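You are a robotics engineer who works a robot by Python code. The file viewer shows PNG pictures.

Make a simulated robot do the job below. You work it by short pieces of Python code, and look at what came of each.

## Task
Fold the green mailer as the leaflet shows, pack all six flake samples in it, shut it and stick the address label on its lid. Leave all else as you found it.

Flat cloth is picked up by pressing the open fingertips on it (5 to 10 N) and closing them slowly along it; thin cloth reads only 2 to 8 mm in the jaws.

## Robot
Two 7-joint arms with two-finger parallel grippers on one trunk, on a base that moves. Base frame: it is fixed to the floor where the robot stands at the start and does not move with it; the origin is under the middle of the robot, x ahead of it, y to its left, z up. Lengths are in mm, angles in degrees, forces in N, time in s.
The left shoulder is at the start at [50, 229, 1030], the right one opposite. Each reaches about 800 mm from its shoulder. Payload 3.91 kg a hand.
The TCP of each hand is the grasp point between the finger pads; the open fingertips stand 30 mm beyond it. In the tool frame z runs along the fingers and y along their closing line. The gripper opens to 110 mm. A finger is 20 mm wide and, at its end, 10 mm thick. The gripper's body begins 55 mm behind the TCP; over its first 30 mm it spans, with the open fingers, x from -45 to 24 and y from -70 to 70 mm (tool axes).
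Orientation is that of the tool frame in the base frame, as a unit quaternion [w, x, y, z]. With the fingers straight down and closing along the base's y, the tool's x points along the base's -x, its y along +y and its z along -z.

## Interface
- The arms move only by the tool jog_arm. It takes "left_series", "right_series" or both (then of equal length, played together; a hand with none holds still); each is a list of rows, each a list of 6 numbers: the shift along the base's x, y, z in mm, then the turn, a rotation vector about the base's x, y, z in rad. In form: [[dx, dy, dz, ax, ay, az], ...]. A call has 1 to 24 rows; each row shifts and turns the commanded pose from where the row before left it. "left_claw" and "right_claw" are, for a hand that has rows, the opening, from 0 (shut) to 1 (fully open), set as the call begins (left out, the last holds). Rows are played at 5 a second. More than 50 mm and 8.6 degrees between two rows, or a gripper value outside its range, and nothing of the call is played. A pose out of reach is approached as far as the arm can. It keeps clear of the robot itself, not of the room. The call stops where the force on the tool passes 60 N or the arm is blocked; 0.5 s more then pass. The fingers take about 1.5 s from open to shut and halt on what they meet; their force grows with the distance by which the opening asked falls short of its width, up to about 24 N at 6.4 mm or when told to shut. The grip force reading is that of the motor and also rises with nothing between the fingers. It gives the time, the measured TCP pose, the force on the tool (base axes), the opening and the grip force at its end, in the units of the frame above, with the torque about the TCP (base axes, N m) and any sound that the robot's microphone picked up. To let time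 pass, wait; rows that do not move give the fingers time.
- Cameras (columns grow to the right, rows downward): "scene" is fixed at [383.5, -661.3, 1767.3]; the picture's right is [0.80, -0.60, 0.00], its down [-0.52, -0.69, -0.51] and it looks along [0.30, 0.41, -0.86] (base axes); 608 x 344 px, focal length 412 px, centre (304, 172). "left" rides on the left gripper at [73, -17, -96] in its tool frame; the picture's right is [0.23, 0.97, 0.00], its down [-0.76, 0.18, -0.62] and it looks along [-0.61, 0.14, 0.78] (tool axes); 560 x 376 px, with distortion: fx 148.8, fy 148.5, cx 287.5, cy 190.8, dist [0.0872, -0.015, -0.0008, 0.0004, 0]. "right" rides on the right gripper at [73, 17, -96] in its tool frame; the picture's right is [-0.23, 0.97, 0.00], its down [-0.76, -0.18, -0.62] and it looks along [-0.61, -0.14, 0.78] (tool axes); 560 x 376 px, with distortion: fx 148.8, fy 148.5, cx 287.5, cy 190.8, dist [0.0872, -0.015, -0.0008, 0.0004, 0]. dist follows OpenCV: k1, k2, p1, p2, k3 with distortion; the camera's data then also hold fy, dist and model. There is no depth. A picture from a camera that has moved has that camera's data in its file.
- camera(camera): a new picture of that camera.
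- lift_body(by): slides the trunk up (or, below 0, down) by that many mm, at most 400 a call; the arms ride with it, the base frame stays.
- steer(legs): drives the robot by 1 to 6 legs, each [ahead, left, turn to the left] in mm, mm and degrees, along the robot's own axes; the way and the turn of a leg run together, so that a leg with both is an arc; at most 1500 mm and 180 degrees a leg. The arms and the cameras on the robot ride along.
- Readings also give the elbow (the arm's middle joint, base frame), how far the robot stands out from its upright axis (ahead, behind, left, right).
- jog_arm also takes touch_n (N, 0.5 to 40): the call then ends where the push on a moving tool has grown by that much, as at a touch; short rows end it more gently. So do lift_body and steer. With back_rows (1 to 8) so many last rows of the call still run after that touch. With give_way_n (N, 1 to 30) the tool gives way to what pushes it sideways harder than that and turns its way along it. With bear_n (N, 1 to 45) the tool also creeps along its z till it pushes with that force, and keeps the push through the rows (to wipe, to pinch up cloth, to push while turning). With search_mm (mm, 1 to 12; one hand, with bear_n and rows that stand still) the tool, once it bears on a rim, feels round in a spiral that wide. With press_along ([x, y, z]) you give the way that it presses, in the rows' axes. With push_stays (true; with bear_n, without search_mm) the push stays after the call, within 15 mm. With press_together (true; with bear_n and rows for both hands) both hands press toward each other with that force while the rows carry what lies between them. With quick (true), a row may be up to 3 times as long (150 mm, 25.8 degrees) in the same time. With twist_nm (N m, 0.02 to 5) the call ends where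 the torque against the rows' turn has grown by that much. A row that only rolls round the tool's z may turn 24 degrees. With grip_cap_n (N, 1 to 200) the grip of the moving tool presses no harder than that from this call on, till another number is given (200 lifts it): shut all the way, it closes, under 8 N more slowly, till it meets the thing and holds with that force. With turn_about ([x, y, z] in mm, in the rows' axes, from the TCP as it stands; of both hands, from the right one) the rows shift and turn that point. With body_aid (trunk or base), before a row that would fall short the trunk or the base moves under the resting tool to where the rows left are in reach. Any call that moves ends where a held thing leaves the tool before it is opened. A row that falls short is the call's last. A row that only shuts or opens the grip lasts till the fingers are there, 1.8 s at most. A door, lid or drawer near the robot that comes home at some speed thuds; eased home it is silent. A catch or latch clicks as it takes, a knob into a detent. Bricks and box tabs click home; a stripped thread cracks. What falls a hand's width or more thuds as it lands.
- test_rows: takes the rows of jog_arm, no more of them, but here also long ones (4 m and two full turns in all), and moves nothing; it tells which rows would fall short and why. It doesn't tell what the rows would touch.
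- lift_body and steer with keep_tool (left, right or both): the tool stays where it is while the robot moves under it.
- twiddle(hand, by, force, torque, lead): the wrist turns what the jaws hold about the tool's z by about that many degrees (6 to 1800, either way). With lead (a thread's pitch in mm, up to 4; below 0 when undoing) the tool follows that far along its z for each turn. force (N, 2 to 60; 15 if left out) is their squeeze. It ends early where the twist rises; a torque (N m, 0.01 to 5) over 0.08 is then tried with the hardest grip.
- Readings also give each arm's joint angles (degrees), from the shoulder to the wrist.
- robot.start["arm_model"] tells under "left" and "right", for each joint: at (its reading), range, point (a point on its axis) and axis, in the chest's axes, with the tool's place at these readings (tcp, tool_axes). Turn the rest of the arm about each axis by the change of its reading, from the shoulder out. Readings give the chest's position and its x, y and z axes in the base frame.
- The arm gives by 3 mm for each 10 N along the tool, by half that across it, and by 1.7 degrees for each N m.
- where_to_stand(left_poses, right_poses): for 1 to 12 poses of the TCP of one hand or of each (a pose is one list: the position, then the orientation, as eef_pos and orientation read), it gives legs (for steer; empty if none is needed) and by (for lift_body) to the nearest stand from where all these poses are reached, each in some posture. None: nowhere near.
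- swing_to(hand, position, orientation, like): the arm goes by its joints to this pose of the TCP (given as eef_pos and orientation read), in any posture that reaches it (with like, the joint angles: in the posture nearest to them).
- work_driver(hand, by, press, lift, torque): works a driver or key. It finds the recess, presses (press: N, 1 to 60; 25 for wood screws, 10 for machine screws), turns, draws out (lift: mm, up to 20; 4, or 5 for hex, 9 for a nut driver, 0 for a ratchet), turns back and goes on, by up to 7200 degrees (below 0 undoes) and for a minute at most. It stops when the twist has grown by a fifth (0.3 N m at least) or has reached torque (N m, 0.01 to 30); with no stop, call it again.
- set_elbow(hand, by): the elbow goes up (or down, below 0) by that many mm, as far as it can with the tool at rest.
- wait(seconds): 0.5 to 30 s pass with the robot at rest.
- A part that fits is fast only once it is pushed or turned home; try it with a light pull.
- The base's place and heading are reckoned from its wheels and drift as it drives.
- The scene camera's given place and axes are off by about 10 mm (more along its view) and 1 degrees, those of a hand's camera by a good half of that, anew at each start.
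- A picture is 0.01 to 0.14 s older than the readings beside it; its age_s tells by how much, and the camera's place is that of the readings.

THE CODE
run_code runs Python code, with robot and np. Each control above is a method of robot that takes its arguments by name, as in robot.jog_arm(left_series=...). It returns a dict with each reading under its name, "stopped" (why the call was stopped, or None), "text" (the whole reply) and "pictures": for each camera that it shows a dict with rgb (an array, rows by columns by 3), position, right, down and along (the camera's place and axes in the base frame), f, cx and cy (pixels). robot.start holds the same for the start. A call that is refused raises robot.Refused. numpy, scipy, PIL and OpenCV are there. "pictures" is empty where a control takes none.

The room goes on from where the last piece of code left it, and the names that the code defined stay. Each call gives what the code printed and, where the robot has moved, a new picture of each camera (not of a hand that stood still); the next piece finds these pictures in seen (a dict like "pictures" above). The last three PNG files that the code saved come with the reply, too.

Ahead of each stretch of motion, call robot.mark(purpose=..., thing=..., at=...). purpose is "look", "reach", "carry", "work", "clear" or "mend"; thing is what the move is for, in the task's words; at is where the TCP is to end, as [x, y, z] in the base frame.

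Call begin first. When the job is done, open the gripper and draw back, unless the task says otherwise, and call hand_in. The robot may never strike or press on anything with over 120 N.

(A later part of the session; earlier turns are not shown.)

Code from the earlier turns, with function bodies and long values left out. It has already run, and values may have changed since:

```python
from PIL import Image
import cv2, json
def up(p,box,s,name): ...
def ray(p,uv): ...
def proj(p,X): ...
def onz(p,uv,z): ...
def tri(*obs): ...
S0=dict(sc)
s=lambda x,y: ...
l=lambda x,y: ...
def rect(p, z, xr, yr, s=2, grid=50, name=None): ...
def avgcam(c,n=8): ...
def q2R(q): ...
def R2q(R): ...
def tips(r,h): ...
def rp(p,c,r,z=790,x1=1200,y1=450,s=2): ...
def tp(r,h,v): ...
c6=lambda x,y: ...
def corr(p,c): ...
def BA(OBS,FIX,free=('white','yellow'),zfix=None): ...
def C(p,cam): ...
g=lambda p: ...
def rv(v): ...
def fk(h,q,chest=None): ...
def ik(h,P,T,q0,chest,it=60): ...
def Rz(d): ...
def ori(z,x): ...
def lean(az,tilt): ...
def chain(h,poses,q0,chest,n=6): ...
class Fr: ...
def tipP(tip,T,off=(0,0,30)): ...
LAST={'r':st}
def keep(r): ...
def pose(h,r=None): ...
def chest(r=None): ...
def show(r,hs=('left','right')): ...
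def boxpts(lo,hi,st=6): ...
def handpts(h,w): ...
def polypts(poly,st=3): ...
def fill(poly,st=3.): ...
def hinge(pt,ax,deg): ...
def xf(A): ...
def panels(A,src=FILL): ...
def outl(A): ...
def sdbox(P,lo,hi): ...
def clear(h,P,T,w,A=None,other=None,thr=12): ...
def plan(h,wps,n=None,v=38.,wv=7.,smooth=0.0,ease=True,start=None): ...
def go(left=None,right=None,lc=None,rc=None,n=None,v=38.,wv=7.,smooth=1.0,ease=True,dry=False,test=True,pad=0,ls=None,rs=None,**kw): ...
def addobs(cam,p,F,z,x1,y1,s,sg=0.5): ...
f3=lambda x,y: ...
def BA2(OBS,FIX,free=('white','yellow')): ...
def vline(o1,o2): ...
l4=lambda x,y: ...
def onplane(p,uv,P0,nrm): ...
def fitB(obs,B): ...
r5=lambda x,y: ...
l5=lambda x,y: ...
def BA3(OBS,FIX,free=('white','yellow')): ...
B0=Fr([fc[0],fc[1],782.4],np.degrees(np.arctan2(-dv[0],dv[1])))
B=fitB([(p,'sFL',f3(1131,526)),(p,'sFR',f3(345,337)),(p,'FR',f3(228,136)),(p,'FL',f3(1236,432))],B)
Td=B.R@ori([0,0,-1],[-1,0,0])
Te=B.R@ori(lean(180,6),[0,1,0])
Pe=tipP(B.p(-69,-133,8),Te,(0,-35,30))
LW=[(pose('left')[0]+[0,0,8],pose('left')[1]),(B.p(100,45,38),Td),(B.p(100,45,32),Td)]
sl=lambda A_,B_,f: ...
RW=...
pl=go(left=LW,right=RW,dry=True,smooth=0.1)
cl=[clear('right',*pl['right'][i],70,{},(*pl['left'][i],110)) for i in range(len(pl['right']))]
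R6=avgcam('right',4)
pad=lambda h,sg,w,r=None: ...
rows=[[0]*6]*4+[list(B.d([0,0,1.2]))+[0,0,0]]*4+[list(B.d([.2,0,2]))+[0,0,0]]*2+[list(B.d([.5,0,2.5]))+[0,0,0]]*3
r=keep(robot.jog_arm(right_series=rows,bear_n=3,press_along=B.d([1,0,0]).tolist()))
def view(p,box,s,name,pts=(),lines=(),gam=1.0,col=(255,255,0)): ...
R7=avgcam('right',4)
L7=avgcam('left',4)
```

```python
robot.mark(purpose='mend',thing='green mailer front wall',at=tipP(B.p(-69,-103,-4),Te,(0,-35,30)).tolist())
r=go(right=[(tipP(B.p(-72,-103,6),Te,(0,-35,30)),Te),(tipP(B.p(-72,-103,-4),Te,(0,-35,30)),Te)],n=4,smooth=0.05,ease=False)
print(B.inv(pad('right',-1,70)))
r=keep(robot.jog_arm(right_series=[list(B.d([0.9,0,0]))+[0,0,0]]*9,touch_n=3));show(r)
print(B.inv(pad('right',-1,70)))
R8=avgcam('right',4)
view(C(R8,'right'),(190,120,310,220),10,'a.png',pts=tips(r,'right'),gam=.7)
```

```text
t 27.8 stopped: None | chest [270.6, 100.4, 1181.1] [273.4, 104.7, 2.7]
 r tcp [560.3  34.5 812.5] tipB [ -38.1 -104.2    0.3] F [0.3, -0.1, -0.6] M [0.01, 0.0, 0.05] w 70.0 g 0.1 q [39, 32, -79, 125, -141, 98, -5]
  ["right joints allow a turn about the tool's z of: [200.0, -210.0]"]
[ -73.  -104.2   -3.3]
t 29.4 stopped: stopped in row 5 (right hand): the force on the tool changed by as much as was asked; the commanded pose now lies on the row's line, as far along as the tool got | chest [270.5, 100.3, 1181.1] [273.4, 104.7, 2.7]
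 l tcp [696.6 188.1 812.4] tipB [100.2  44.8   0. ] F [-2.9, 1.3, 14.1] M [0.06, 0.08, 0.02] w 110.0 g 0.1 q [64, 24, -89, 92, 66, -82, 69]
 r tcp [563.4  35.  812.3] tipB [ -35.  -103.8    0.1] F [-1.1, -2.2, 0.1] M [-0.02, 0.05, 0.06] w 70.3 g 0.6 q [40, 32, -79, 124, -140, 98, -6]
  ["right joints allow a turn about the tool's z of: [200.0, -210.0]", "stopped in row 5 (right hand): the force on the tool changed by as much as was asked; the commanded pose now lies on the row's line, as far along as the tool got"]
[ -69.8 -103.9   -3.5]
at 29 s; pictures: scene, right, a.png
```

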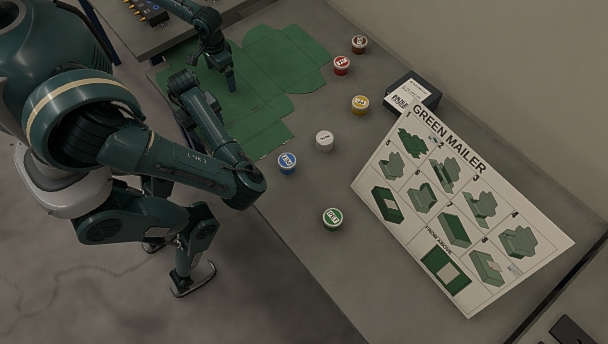

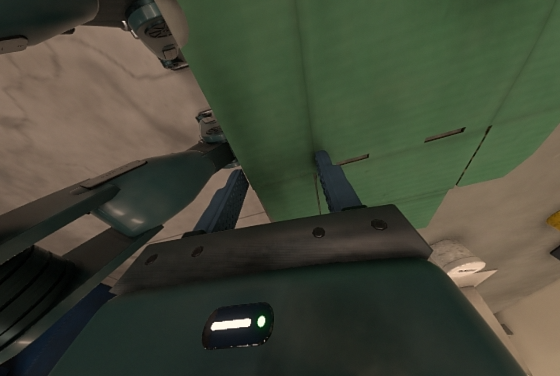

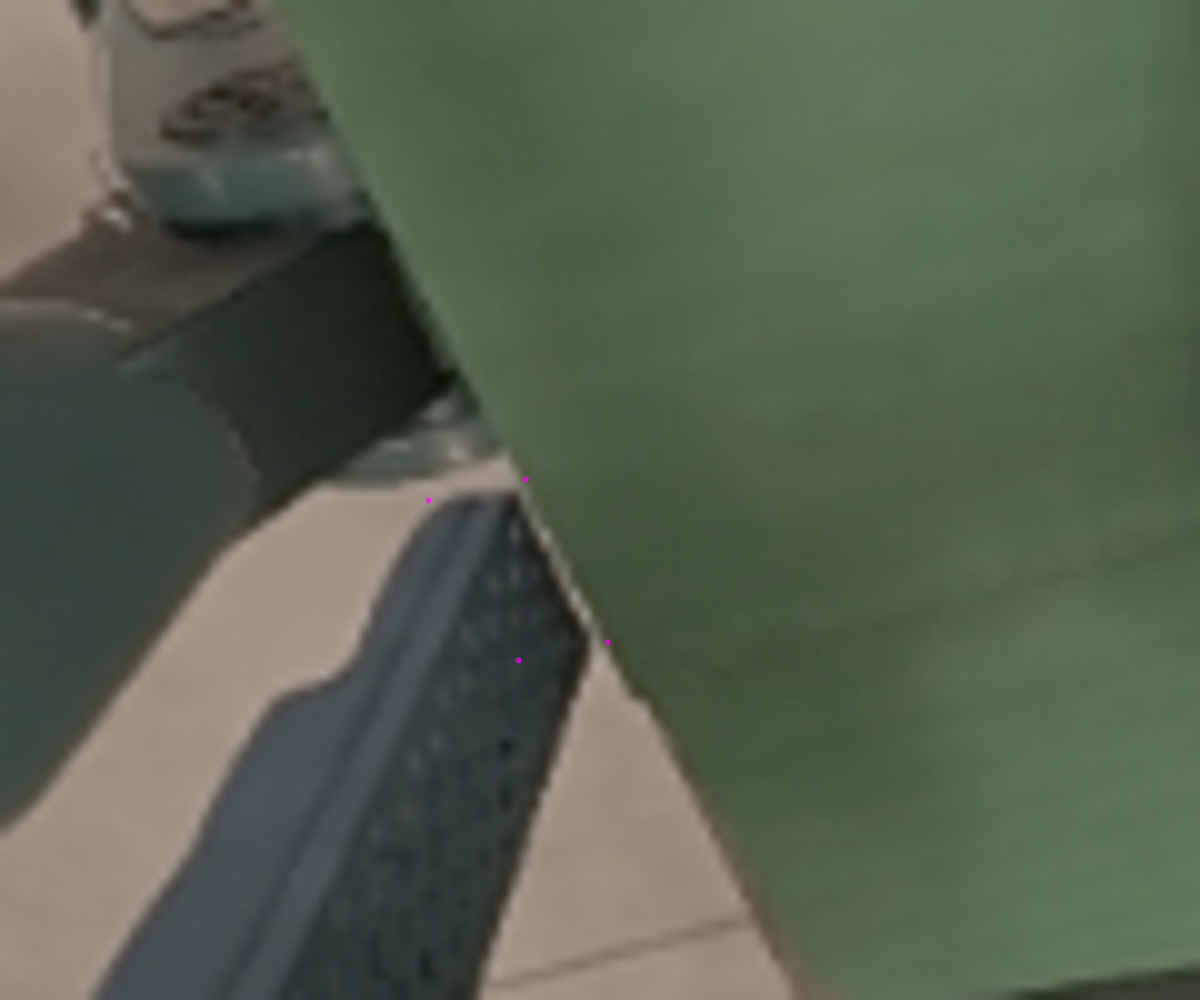

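```python
robot.mark(purpose='work',thing='green mailer front wall',at=tipP(B.p(-66,-104,12),Te,(0,-35,30)).tolist())
rows=[[0]*6]*3+[list(B.d([0.05,0,0.7]))+[0,0,0]]*8+[list(B.d([.2,0,1.5]))+[0,0,0]]*3+[list(B.d([.4,0,2]))+[0,0,0]]*2
r=keep(robot.jog_arm(right_series=rows,bear_n=4,press_along=B.d([1,0,0]).tolist()));show(r)
print(B.inv(pad('right',-1,70)))
R8=avgcam('right',4)
view(C(R8,'right'),(150,40,430,260),5,'a.png',pts=tips(r,'right'),lines=outl({'front':12}),gam=.7)
```

```text
t 32.9 stopped: None | chest [270.7, 100.3, 1181.1] [273.4, 104.7, 2.7]
 l tcp [698.2 187.3 812.6] tipB [101.8  43.8   0.2] F [-1.4, 0.5, 14.8] M [0.05, 0.1, 0.14] w 109.9 g 0.2 q [64, 24, -89, 92, 66, -82, 70]
 r tcp [568.   36.7 825.8] tipB [ -30.3 -102.2   13.6] F [0.1, -0.5, -0.1] M [0.03, 0.0, -0.01] w 69.9 g 0.1 q [41, 32, -77, 125, -138, 99, -6]
  ["right joints allow a turn about the tool's z of: [200.0, -210.0]"]
[ -65.1 -102.2    9.9]
at 33 s; pictures: scene, right, a.png
```

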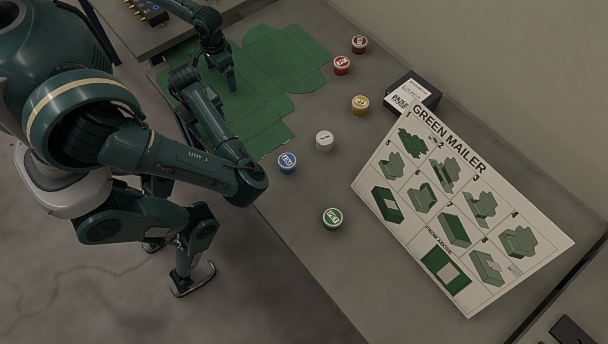

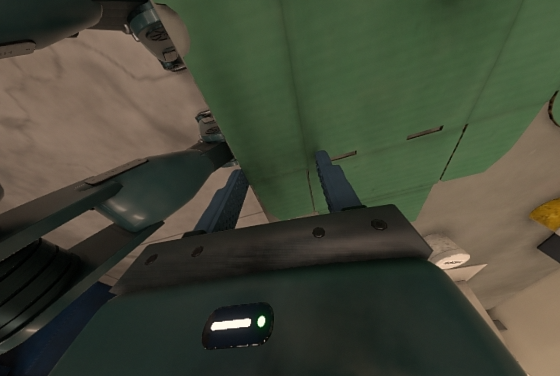

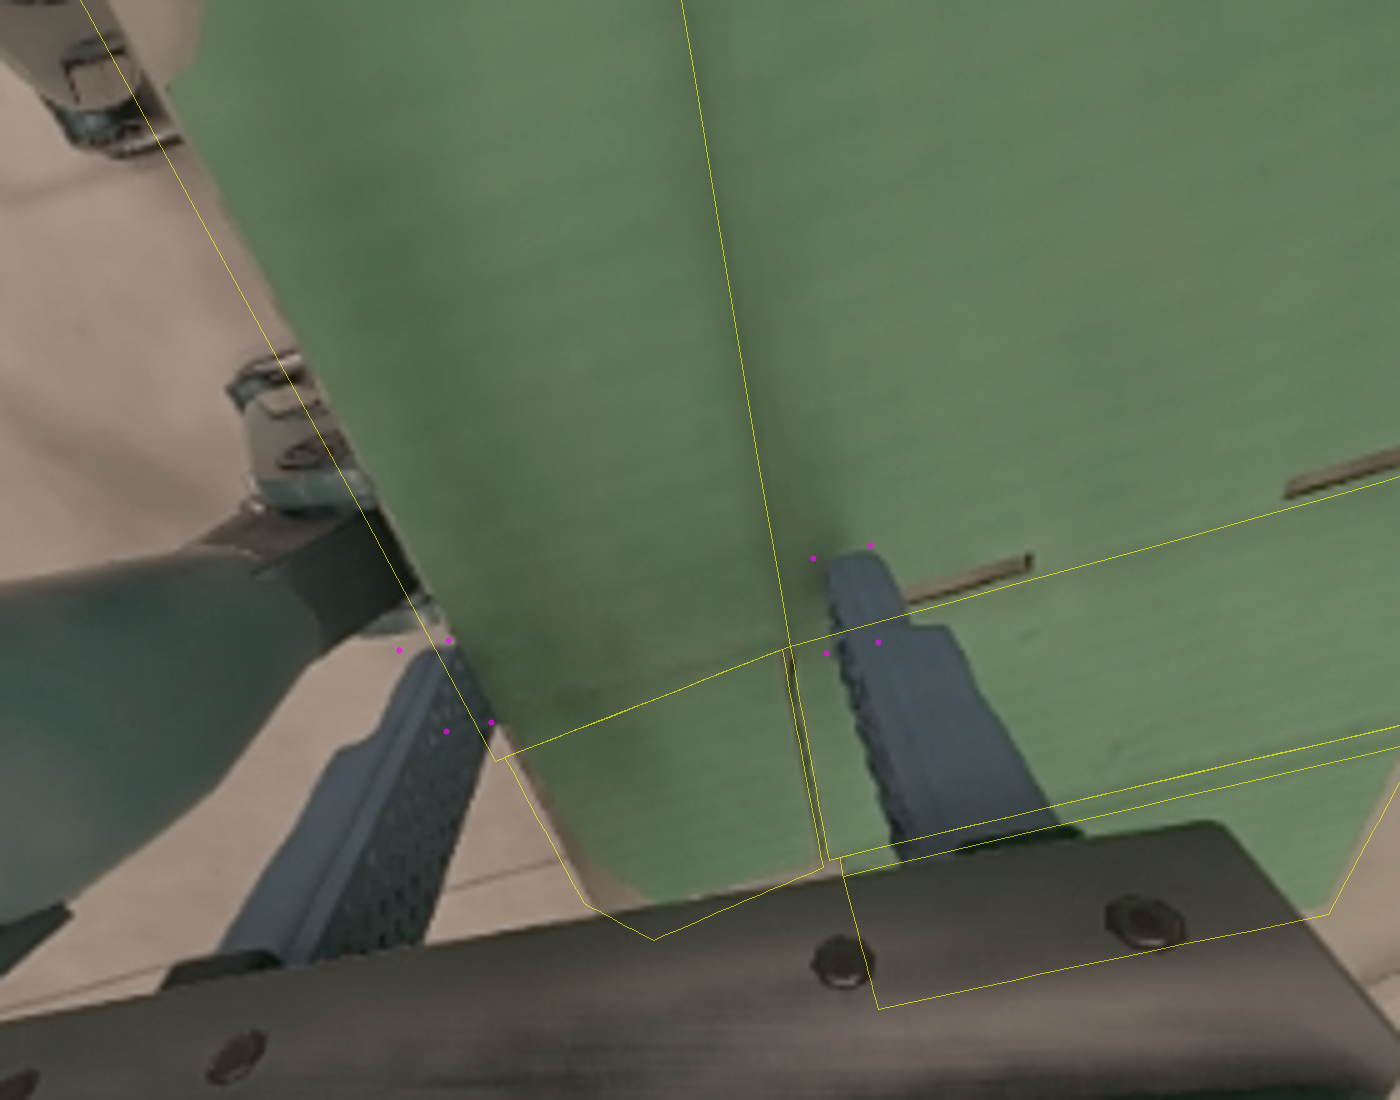

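```python
L8=avgcam('left',3)
P,T=pose('left')
rows,_=plan('left',[(P+B.d([0,-30,0]),T)],n=6)
robot.mark(purpose='mend',thing='green mailer',at=(P+B.d([0,-30,0])).tolist())
r=keep(robot.jog_arm(left_series=rows.tolist(),bear_n=20,push_stays=True));show(r)
L9=avgcam('left',3)
view(C(L9,'left'),(0,0,560,250),3,'a.png',lines=outl({}),gam=.7)
```

```text
t 34.6 stopped: None | chest [270.2, 100.8, 1181.1] [273.4, 104.7, 2.7]
 l tcp [698.9 159.9 812.6] tipB [101.6  16.6   0.2] F [-1.8, 7.5, 21.3] M [-0.06, 0.1, -0.07] w 110.0 g 0.0 q [64, 19, -89, 89, 65, -82, 71]
 r tcp [567.9  36.5 826.3] tipB [ -30.4 -102.4   14.1] F [0.1, -0.2, -0.5] M [-0.01, -0.02, -0.02] w 69.9 g 0.1 q [41, 32, -77, 125, -138, 99, -6]
  ["left joints allow a turn about the tool's z of: [240.0, -140.0]"]
at 35 s; pictures: scene, left, a.png
```

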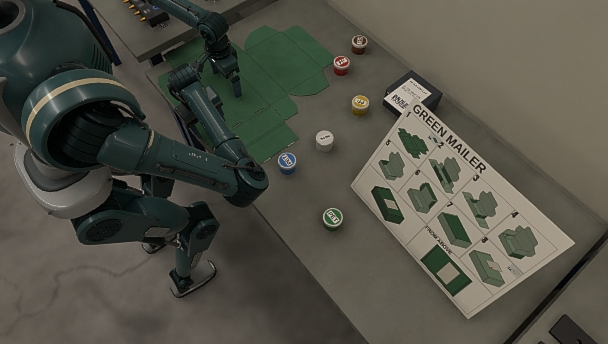

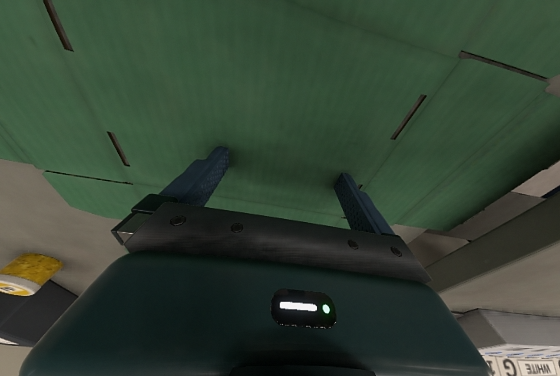

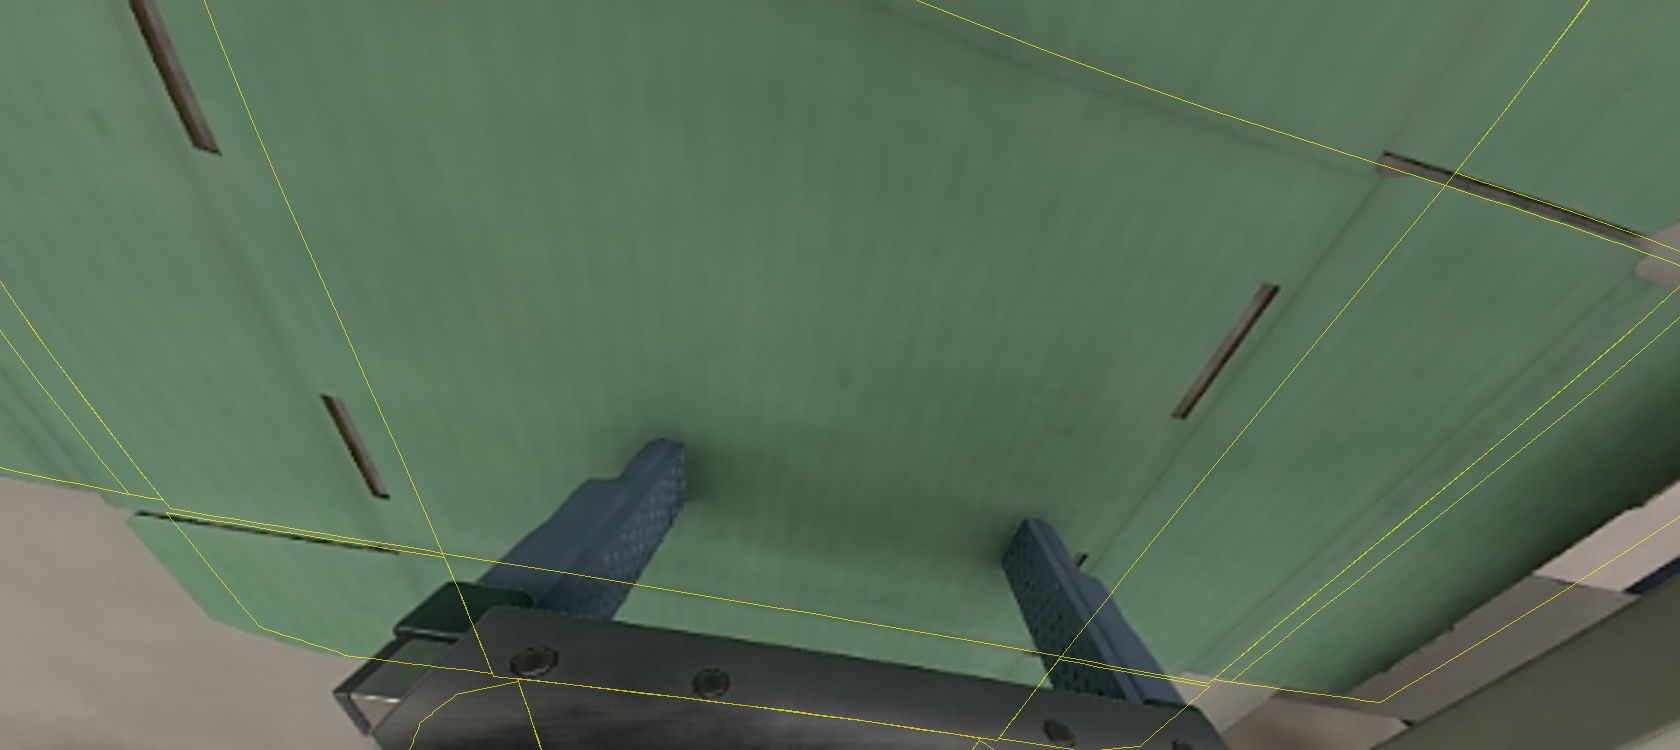

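```python
p=C(L9,'left')
B=fitB([(p,'sFL',f3(1226,351)),(p,'sBR',f3(355,447)),(p,'FL',f3(1384,176)),(p,(51.7,-113.8),f3(206,150))],B)
print('in B0',B0.inv(B.o),B.yaw-B0.yaw)
Bn=B;Bt=Fr(B0.p(-42,-35,0),B.yaw)
TB=Fr(B0.p(-83.5,213,-2),B0.yaw)
JARS={n:onz(C(S0,'scene'),uv,819.5)[:2] for n,uv in dict(blue=s(735,802),white=s(924,686),yellow=s(1101,510),red=s(1008,310),brown=s(1097,207),green=(332.6,217.3)).items()}
print({n:B0.inv([*j,782])[:2] for n,j in JARS.items()})
B=Bt
def ramp(th,phi=25,d=20,r=48):
    t=np.radians(th);f=np.radians(phi)
    if th<90-phi: return np.array([-68*np.cos(t)+d*np.sin(f),68*np.sin(t)-d*np.cos(f)])
    return np.array([-r*np.cos(t),r*np.sin(t)])+1.5*np.array([-np.sin(t),-np.cos(t)])
Tr=B.R@rv([np.radians(15),0,0])@ori(lean(180,25),[0,1,0])
def rpose(u,z,v=-100): return (tipP(B.p(u,v,z),Tr,(0,-35,30)),Tr)
W0=rpose(-68,-20)
arc=[rpose(*ramp(th)) for th in range(0,121,10)]
go(right=[rpose(-62,15),W0],dry=True);
go(right=[rpose(-62,15),W0]+arc,dry=True,smooth=0);
for th,(P_,T_) in zip([0]+list(range(0,121,10)),[W0]+arc): print(th,clear('right',P_,T_,70,{'front':th},(B.p(105,36,30),Td,110)))
B=Bn
```

```text
fit [599.9 124.8   2.2] res [-1.4  1.3  1.9  0.5 -1.7 -1.9  1.3 -2.1]
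in B0 [-10.1 -22.2   0. ] -0.3790527753833657
{'blue': array([  53.2, -341.3]), 'white': array([ 178.8, -348.8]), 'yellow': array([ 336.9, -321. ]), 'red': array([ 398.4, -171.6]), 'brown': array([ 500.3, -142. ]), 'green': array([  39.8, -542.3])}
6 rows; right hand would fall short: row 5, 6 (row 5: joint 5 at its end (1 is at the shoulder); short by 15.0 mm and 3.0 degrees; another posture of the arm reaches the last pose; with body_aid the robot looks for a place from which the rows are in reach) {'right': (np.float64(17.0), np.float64(6.1))}
9 rows; right hand would fall short: row 4, 5 (row 4: joint 4, 5 at its end (1 is at the shoulder); short by 6.0 mm and 3.0 degrees; another posture of the arm reaches the last pose; with body_aid the robot looks for a place from which the rows are in reach) {'right': (np.float64(37.0), np.float64(6.8))}
0 {'fing:table': 8, 'fing:base': 8, 'fing:front': 6, 'fing:feR': 6, 'fing:sideR': 8}
0 {'fing:table': 10, 'fing:base': 8, 'fing:front': 1, 'fing:feR': 5, 'fing:sideR': 8}
10 {'fing:front': 1, 'fing:feR': 5}
20 {'fing:front': 1, 'fing:feR': 5}
30 {'fing:front': 1, 'fing:feR': 5}
40 {'fing:front': 1, 'fing:feR': 5}
50 {'fing:front': 1, 'fing:feR': 5}
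60 {'fing:front': 0, 'fing:feR': 5}
70 {'fing:front': 1, 'fing:feR': 6}
80 {'fing:front': 2, 'fing:feR': 8}
90 {'fing:front': 2, 'fing:feR': 9}
100 {'fing:front': 1, 'fing:feR': 9}
110 {'fing:front': 1, 'fing:feR': 9}
120 {'fing:front': 1, 'fing:feR': 9}
at 35 s; pictures: scene
```

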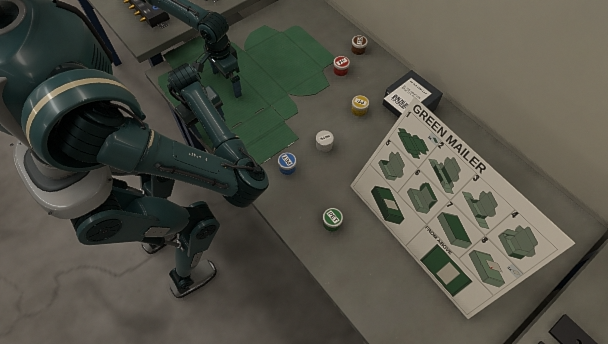

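```python
B=Bt
for side in(-8,0,8):
  for phi in(18,25):
    Tr=B.R@rv([np.radians(side),0,0])@ori(lean(180,phi),[0,1,0])
    W0=rpose(-70,-17);arc=[rpose(*ramp(th,phi,17)) for th in range(0,121,10)]
    print(side,phi,end=' ');rows=np.vstack([plan('right',[rpose(-62,15),W0],n=6)[0],plan('right',arc,n=14,start=W0)[0]])
    print(robot.test_rows(right_series=rows.tolist())['text'][:150],[clear('right',*arc[i],70,{'front':10*i},(B.p(105,36,30),Td,110),thr=0) for i in(0,9,12)])
B=Bn
```

```text
-8 18 every row is in reach [{}, {'cam:HAND': 5}, {'body:HAND': 25, 'cam:HAND': 1}]
-8 25 every row is in reach [{}, {'cam:HAND': 10}, {'cam:HAND': 2}]
0 18 every row is in reach [{}, {'cam:HAND': 18}, {'cam:HAND': 8}]
0 25 every row is in reach [{}, {'cam:HAND': 24}, {'cam:HAND': 9}]
8 18 every row is in reach [{}, {}, {'cam:HAND': 16}]
8 25 every row is in reach [{}, {}, {'cam:HAND': 28}]
at 35 s; pictures: scene
```

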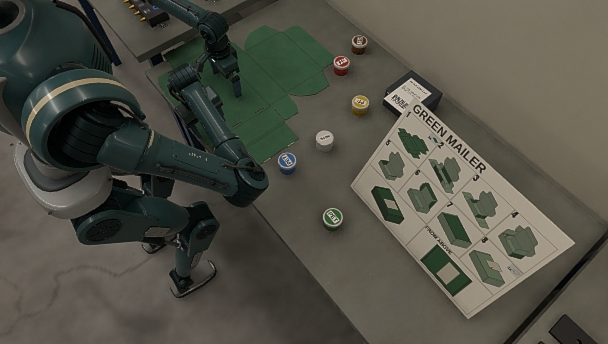

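```python
B=Bt;Tr=B.R@rv([np.radians(8),0,0])@ori(lean(180,25),[0,1,0]);W0=rpose(-70,-17);Wm=rpose(-64,15);B=Bn
Td=B.R@ori([0,0,-1],[-1,0,0])
robot.mark(purpose='mend',thing='green mailer',at=B.p(136,48,30).tolist())
r=go(left=[(pose('left')[0]+[0,0,7],pose('left')[1]),(B.p(136,48,37),Td),(B.p(136,48,30.5),Td)],right=[Wm,W0],n=7,smooth=0.08)
rows,_=plan('left',[(pose('left')[0]+B.d([0,-30,0]),pose('left')[1])],n=6)
rows=np.vstack([[[0,0,-2,0,0,0]]*3,np.zeros((1,6)),rows])
r=keep(robot.jog_arm(left_series=rows.tolist(),bear_n=22,push_stays=True));show(r)
L9=avgcam('left',3)
rect(C(L9,'left'),782.4,(560,800),(-150,400),3,grid=20,name='a.png');
```

```text
t 36.8 stopped: None | chest [268.2, 100.4, 1181.1] [273.3, 104.7, 2.7]
 l tcp [731.9 173.8 813.4] tipB [133.7  43.8   1. ] F [-6.7, 0.7, 21.2] M [0.0, 0.22, 0.0] w 109.6 g 0.1 q [65, 19, -87, 82, 67, -82, 64]
 r tcp [525.1   1.8 806.7] tipB [ -66.9 -116.1   -2.6] F [-0.5, -0.4, -0.4] M [0.03, 0.03, 0.02] w 69.9 g 0.0 q [86, 17, -147, 138, -164, 75, 60]
  ["left joints allow a turn about the tool's z of: [240.0, -150.0]", "right joints allow a turn about the tool's z of: [120.0, -230.0]"]
t 39.3 stopped: None | chest [269.9, 100.5, 1181.4] [273.4, 104.7, 2.7]
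 l tcp [737.5 149.3 813.4] tipB [138.6  19.1   1. ] F [-1.5, 7.2, 19.8] M [-0.01, 0.05, -0.07] w 109.9 g 0.1 q [65, 14, -87, 78, 66, -82, 65]
 r tcp [524.7   3.2 807.3] tipB [ -67.2 -114.7   -2. ] F [-0.1, 0.2, 0.1] M [-0.01, 0.01, -0.01] w 69.9 g 0.1 q [86, 17, -146, 138, -164, 75, 60]
  ["left joints allow a turn about the tool's z of: [240.0, -140.0]"]
at 39 s; pictures: scene, right, left, a.png
```

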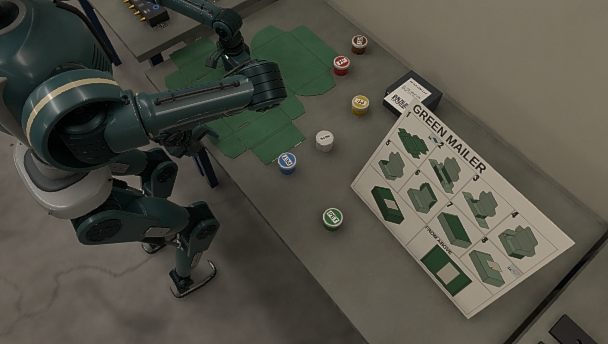

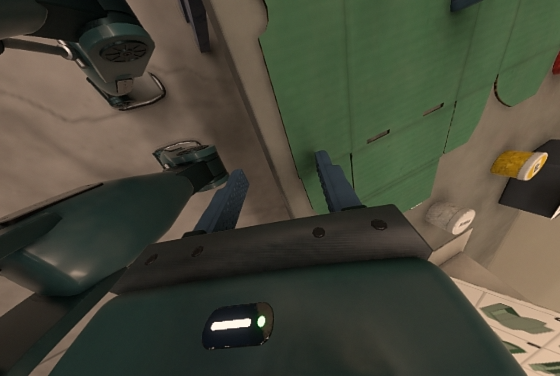

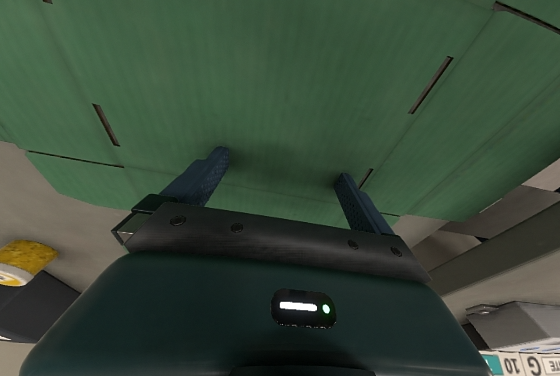

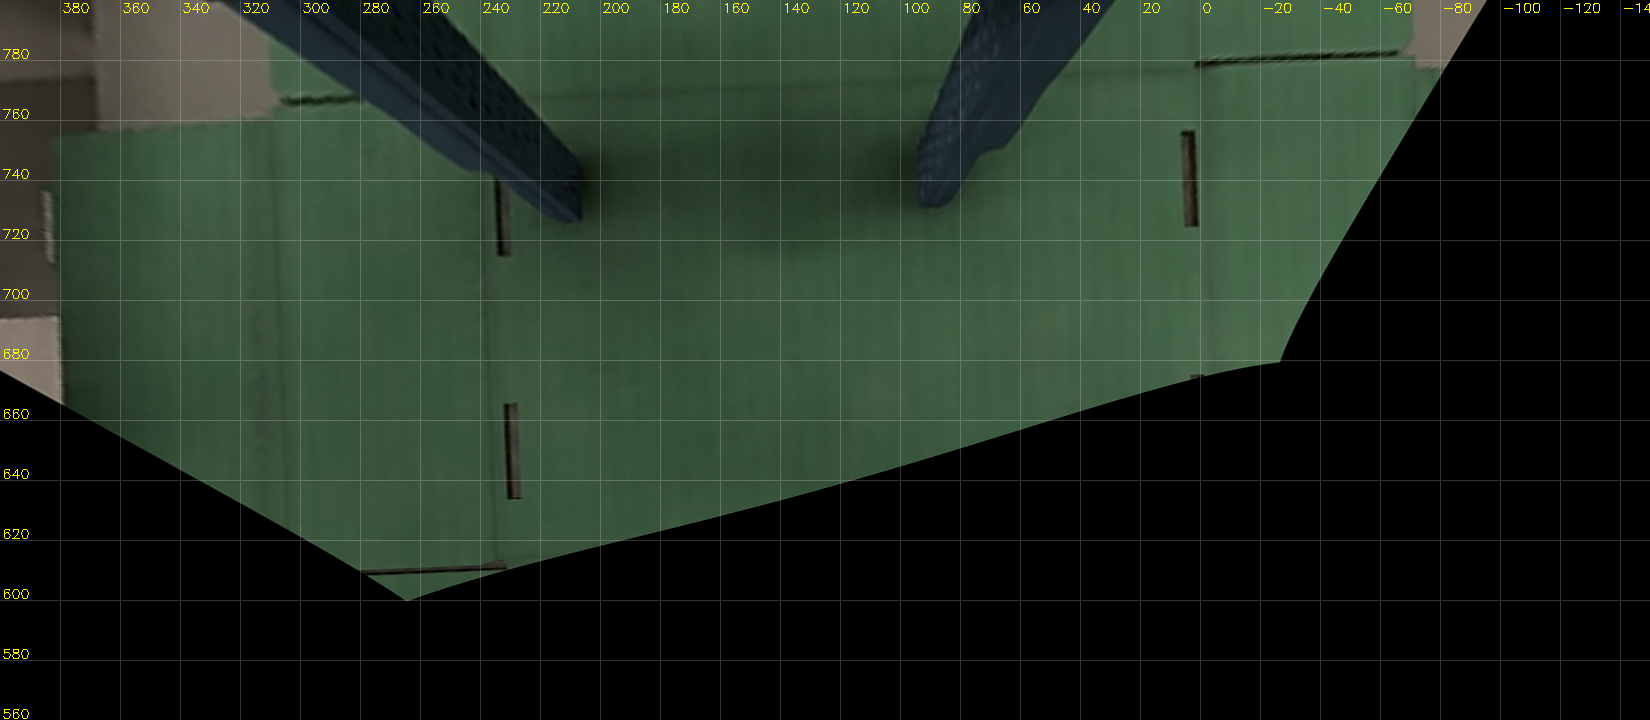

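```python
def cmd(h,r=None):
    r=r or LAST['r'];P,T=pose(h,r);F=np.array(r[h+'_force'],float)
    if np.linalg.norm(F)<2: return P,T
    f=T.T@F;return P-T@(f*[.15,.15,.3]),T
def rpix(p,c,r,z,x1,y1,s): return rp(p,c,r,z=z,x1=x1,y1=y1,s=s)
p=C(L9,'left');k=lambda c,r:rpix(p,c,r,782.4,800,400,3)
B=fitB([(p,'sFL',k(513,451)),(p,'sBR',k(1190,178)),(p,'FL',k(497,560)),(p,'BR',k(1205,67))],B)
print('in B0',B0.inv(B.o),B.yaw-B0.yaw)
P,T=pose('left')
rows,_=plan('left',[(P+B0.d([-98,-2,0]),T)],n=12)
robot.mark(purpose='carry',thing='green mailer',at=(P+B0.d([-98,-2,0])).tolist())
r=keep(robot.jog_arm(left_series=rows.tolist(),bear_n=22,push_stays=True));show(r)
L9=avgcam('left',3);R9=avgcam('right',3)
rect(C(L9,'left'),782.4,(480,760),(-150,400),3,grid=20,name='a.png');
rect(C(R9,'right'),782.4,(460,760),(-200,200),3,grid=20,name='b.png');
```

```text
fit [617.6 114.1   2. ] res [ 0.   0.2  0.8 -2.  -2.  -0.7  2.3 -1.1]
in B0 [  7.1 -33.7   0. ] -0.5779195632336682
t 42.1 stopped: None | chest [270.8, 100.9, 1181.1] [273.4, 104.7, 2.7]
 l tcp [644.4 139.7 812.7] tipB [28.  24.6  0.3] F [11.2, 1.5, 22.7] M [0.18, -0.14, 0.0] w 109.2 g 0.1 q [60, 19, -89, 100, 60, -86, 81]
 r tcp [523.9   2.3 806.9] tipB [ -85.1 -104.5   -2.5] F [-2.7, -0.4, 0.4] M [0.0, 0.04, 0.02] w 70.4 g 1.2 q [86, 17, -146, 138, -164, 75, 60]
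  ["left joints allow a turn about the tool's z of: [260.0, -130.0]"]
at 42 s; pictures: scene, left, a.png, b.png
```

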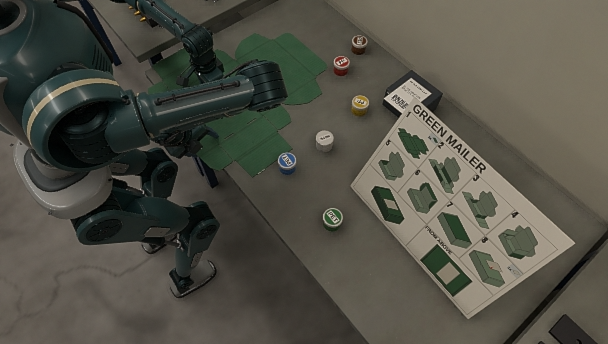

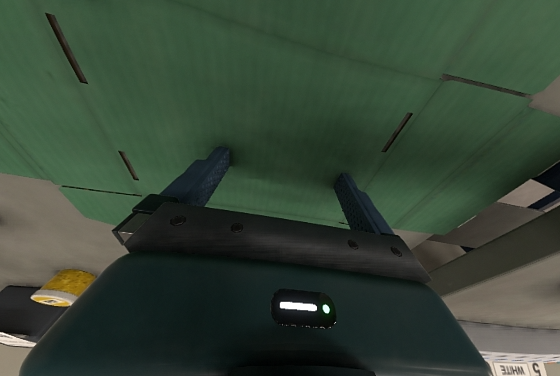

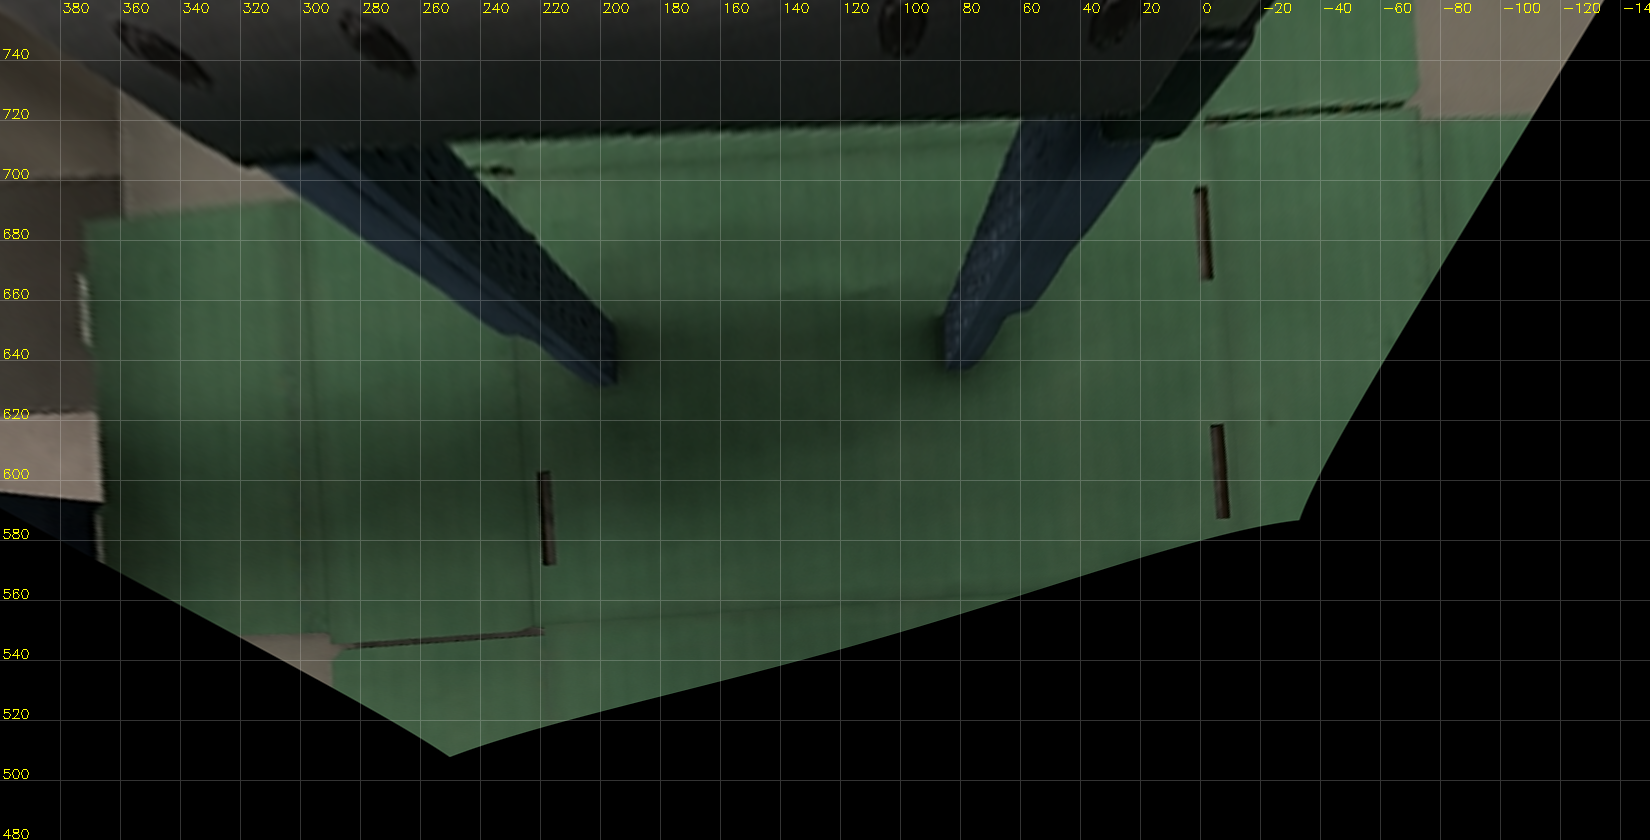

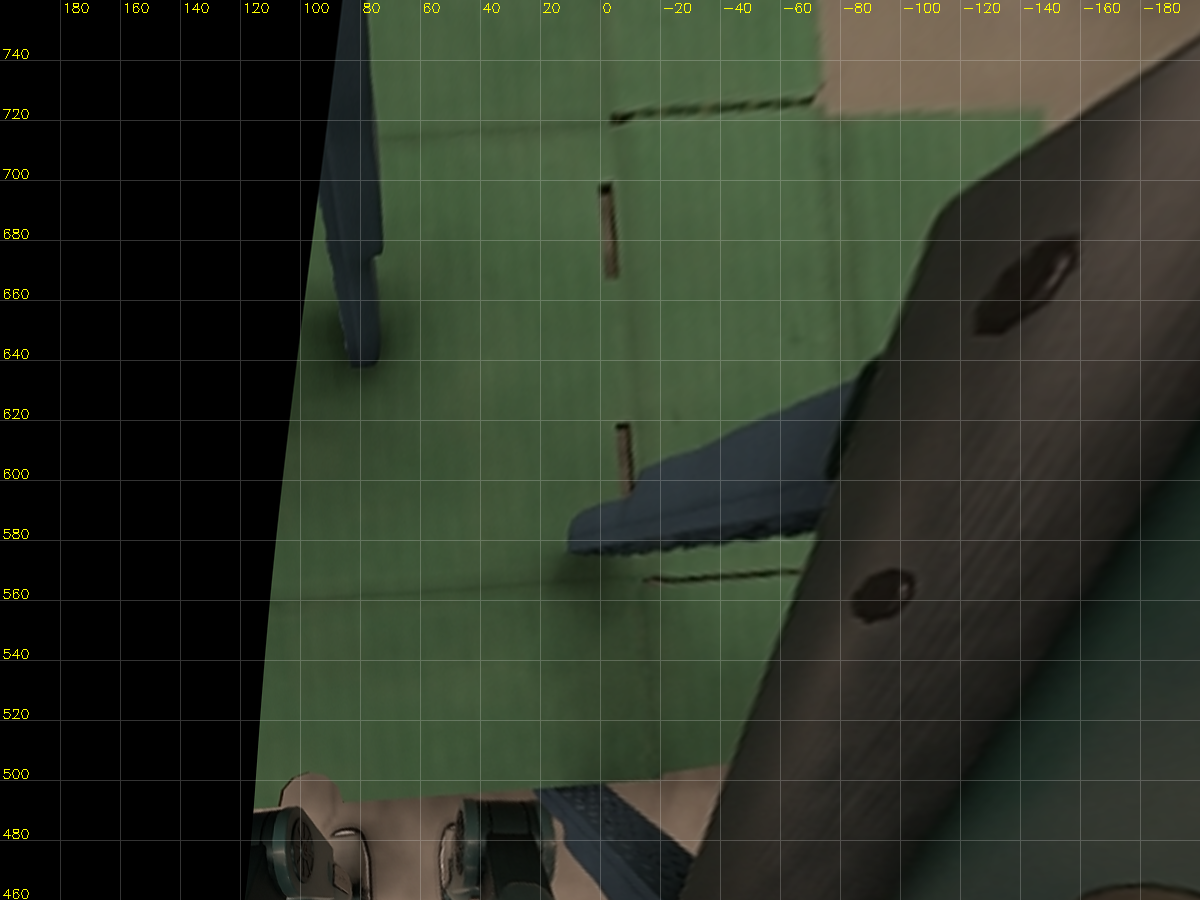

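```python
p=C(L9,'left');k=lambda c,r:rpix(p,c,r,782.4,760,400,3);p2=C(R9,'right');k2=lambda c,r:rpix(p2,c,r,782.4,760,200,3)
B=fitB([(p,'sFL',k(547,518)),(p,'sBR',k(1204,233)),(p,'sFR',k(1220,471)),(p,'FL',k(533,625)),(p2,'sBR',k2(610,231)),(p2,'FR',k2(645,578))],B)
print('in B0',B0.inv(B.o),B.yaw-B0.yaw,'pad',B.inv(pad('right',-1,70)),'holder',B.inv(pose('left')[0]))
Tr=B.R@rv([np.radians(8),0,0])@ori(lean(180,25),[0,1,0])
def rpose(u,z,v=-100,T=None):
    T=Tr if T is None else T
    return (tipP(B.p(u,v,z),T,(0,-35,30)),T)
arc=[rpose(*(ramp(th,25,16)-[1.5,0]),v=-98) for th in (10,20,30,38,45)]
print([B.inv(a[0]) for a in arc],B.inv(pose('right')[0]))
robot.mark(purpose='work',thing='green mailer front wall',at=arc[-1][0].tolist())
r=go(right=arc,n=8,smooth=0,pad=3);show(r,['left'])
R9=avgcam('right',3)
view(C(R9,'right'),(100,0,460,260),4,'a.png',lines=outl({'front':45}),gam=.7)
```

```text
fit [559.5 103.7   3.8] res [ 1.4  1.5 -0.4  1.2 -1.5 -0.2  0.2 -0.   0.7 -1.4  0.   0. ]
in B0 [-51.5 -41.4   0. ] 1.174723958125162 pad [-61.2 -92.5 -17. ] holder [87.1 30.3 30.3]
[array([ -42.7, -103.8,   38.9]), array([ -39.6, -103.8,   50.3]), array([ -34.6, -103.8,   61.1]), array([ -29.3, -103.8,   68.9]), array([ -23.8, -103.8,   75.2])] [-42.2 -98.8  24.5]
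Traceback (most recent call last):
  File "code37", line 12, in <module>
    r=go(right=arc,n=8,smooth=0,pad=3);show(r,['left'])
  File "code13", line 105, in go
    if 'fall short:' in t: raise RuntimeError(t)
                           ^^^^^^^^^^^^^^^^^^^^^
RuntimeError: right hand would fall short: row 7 (row 7: joint 4 at its end (1 is at the shoulder); short by 6.0 mm and 0.0 degrees; the last pose is in reach with the trunk moved by 50.0 mm; with body_aid the robot looks for a place from which the rows are in reach)
at 42 s; pictures: scene
```

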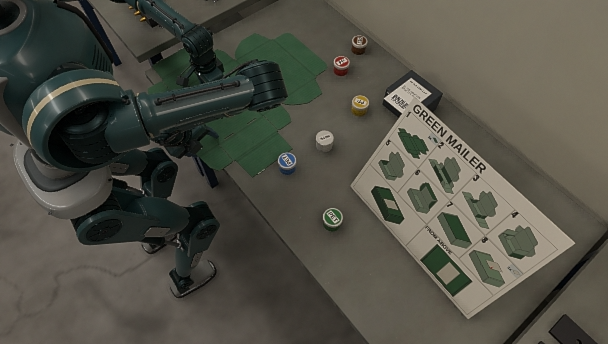

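```python
def Tl(phi,side=8): return B.R@rv([np.radians(side),0,0])@ori(lean(180,phi),[0,1,0])
def aw(th,phi,v=-92,side=8,d=16): return rpose(*(ramp(th,phi,d)-[1.0,0]),v=v,T=Tl(phi,side))
arc=[aw(10,24),aw(20,22),aw(30,20,side=7),aw(38,19,side=6),aw(45,18,side=6)]
arc2=[aw(55,18,-94,6),aw(65,18,-96,7),aw(75,18,-98,8),aw(90,20,-100,10),aw(105,22,-102,12),aw(120,24,-104,14)]
go(right=arc+arc2,n=16,smooth=0,dry=True)
print([clear('right',*a,70,None,(*pose('left'),110),thr=0) for a in arc2])
robot.mark(purpose='work',thing='green mailer front wall',at=arc[-1][0].tolist())
r=go(right=arc,n=8,smooth=0,pad=3);show(r,['left'])
R9=avgcam('right',3)
view(C(R9,'right'),(100,0,460,260),4,'a.png',lines=outl({'front':45}),gam=.7)
```

```text
16 rows; every row is in reach {'right': (np.float64(9.0), np.float64(1.7))}
[{'cam:HAND': 26}, {}, {'cam:HAND': 28}, {'cam:HAND': 24}, {'cam:HAND': 25}, {'cam:HAND': 26}]
t 44.5 stopped: None | chest [270.0, 101.4, 1181.4] [273.4, 104.7, 2.7]
 r tcp [544.6   6.4 853.9] tipB [-12.1 -93.   43.1] F [-4.9, 0.0, -0.2] M [-0.01, 0.14, 0.04] w 70.8 g 2.5 q [91, 30, -132, 141, -144, 69, 36]
  ["right joints allow a turn about the tool's z of: [190.0, -230.0]"]
t 44.5 stopped: None | chest [270.0, 101.4, 1181.4] [273.4, 104.7, 2.7]
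 l tcp [641.4 138.1 812.3] tipB [84.2 28.9 -0.1] F [6.2, 1.9, 21.2] M [0.14, -0.08, 0.0] w 109.4 g 0.1 q [60, 19, -89, 100, 60, -86, 81]
  ["right joints allow a turn about the tool's z of: [190.0, -230.0]"]
at 45 s; pictures: scene, right, left, a.png
```

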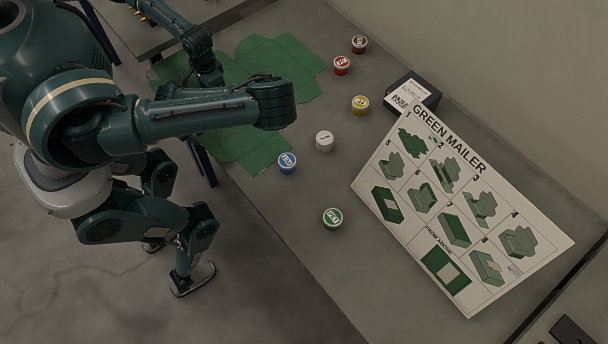

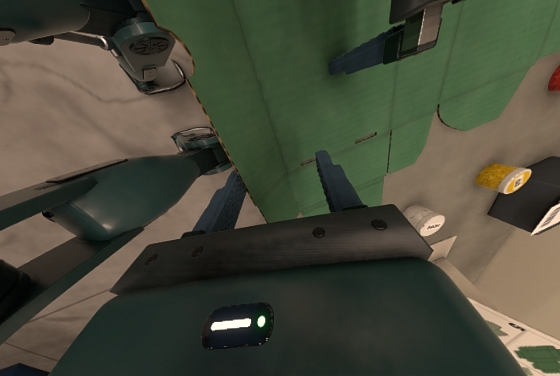

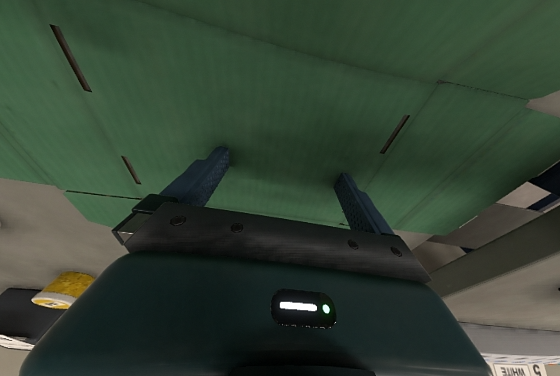

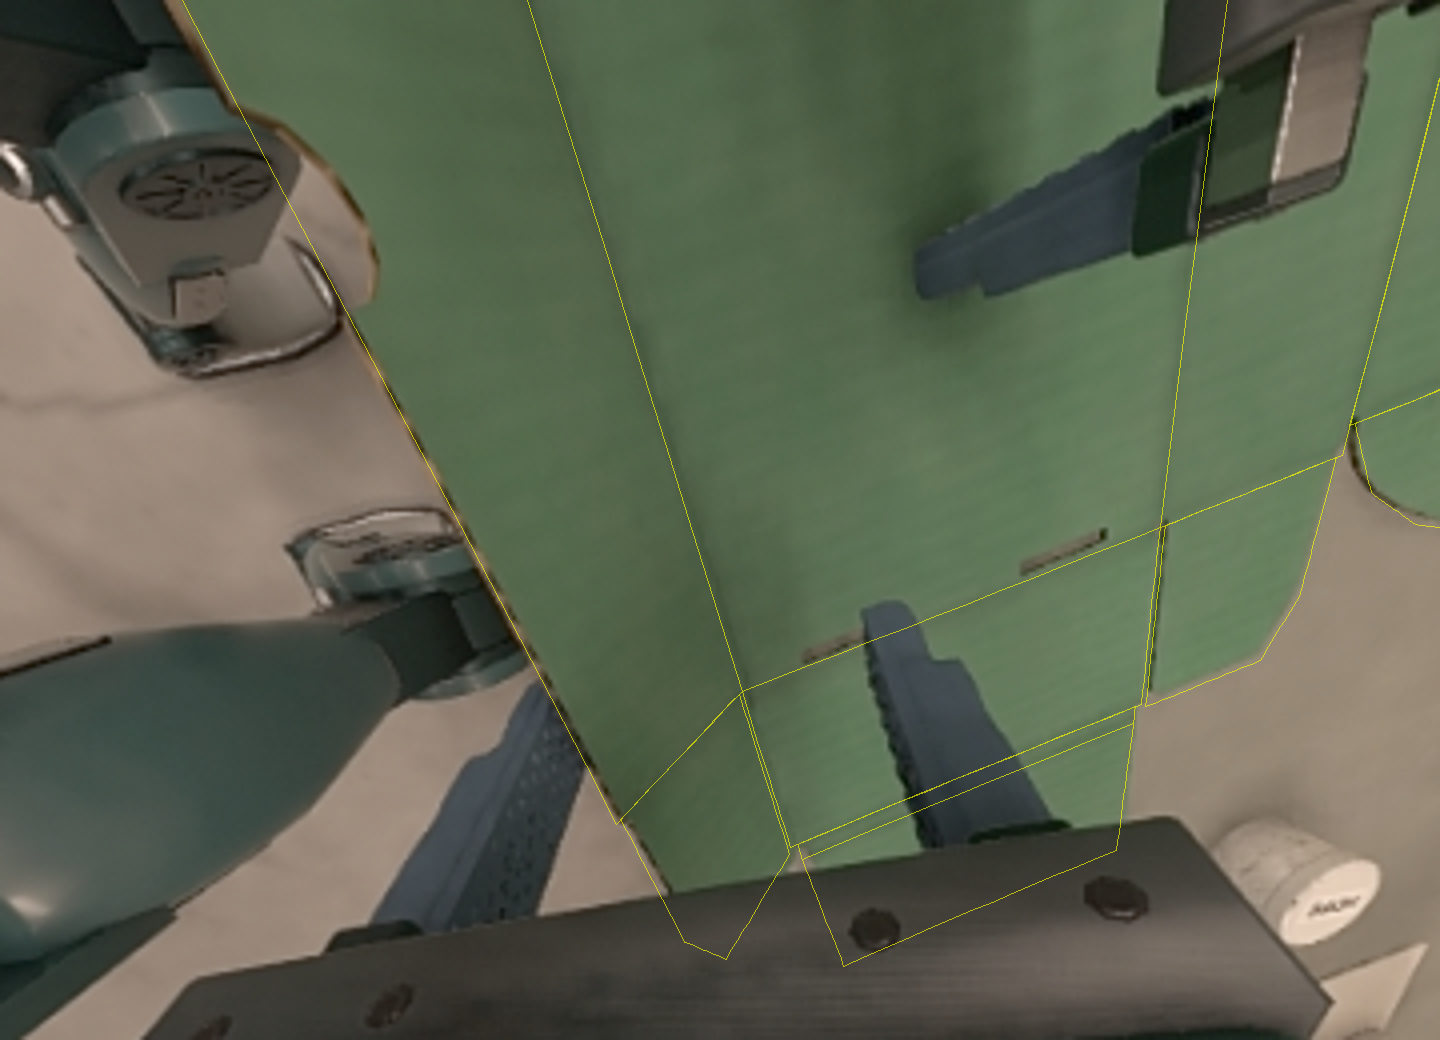

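```python
robot.mark(purpose='work',thing='green mailer front wall',at=arc2[-1][0].tolist())
r=go(right=arc2,n=9,smooth=0,pad=3,rs=arc[-1]);show(r,['left'])
R10=avgcam('right',3)
print(B.inv(pad('right',-1,70)))
view(C(R10,'right'),(100,0,460,260),4,'a.png',lines=outl({'front':118}),gam=.7)
r=go(right=[aw(105,22,-102,12),aw(90,20,-100,10),aw(80,19,-99,9)],n=5,smooth=0,pad=3,rs=arc2[-1])
print(B.inv(pad('right',-1,70)))
R11=avgcam('right',3)
view(C(R11,'right'),(100,0,460,260),4,'b.png',lines=outl({'front':82}),gam=.7)
```

```text
t 47.0 stopped: None | chest [269.8, 100.9, 1176.0] [273.4, 104.7, 2.7]
 r tcp [607.8  -7.4 867.4] tipB [  52.8 -107.3   58.3] F [-5.0, 0.8, 2.5] M [0.04, 0.26, -0.02] w 70.9 g 1.5 q [87, 47, -123, 138, -148, 60, 22]
  ["right joints allow a turn about the tool's z of: [220.0, -220.0]"]
t 47.0 stopped: None | chest [269.8, 100.9, 1176.0] [273.4, 104.7, 2.7]
 l tcp [641.3 137.9 812.3] tipB [84.1 28.7 -0.1] F [6.4, 1.3, 20.2] M [0.15, -0.08, 0.16] w 109.7 g 0.1 q [60, 19, -89, 101, 61, -87, 82]
  ["right joints allow a turn about the tool's z of: [220.0, -220.0]"]
[  20.7 -103.7   44.8]
t 48.7 stopped: None | chest [270.0, 100.8, 1176.0] [273.4, 104.7, 2.7]
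 r tcp [580.   -1.5 870.6] tipB [  23.5 -101.9   60.3] F [-0.3, -0.2, 0.0] M [-0.03, 0.05, 0.01] w 70.3 g 0.1 q [87, 42, -122, 140, -141, 68, 23]
  ["right joints allow a turn about the tool's z of: [210.0, -220.0]"]
[ -9.6 -99.8  48.8]
at 49 s; pictures: scene, right, a.png, b.png
```

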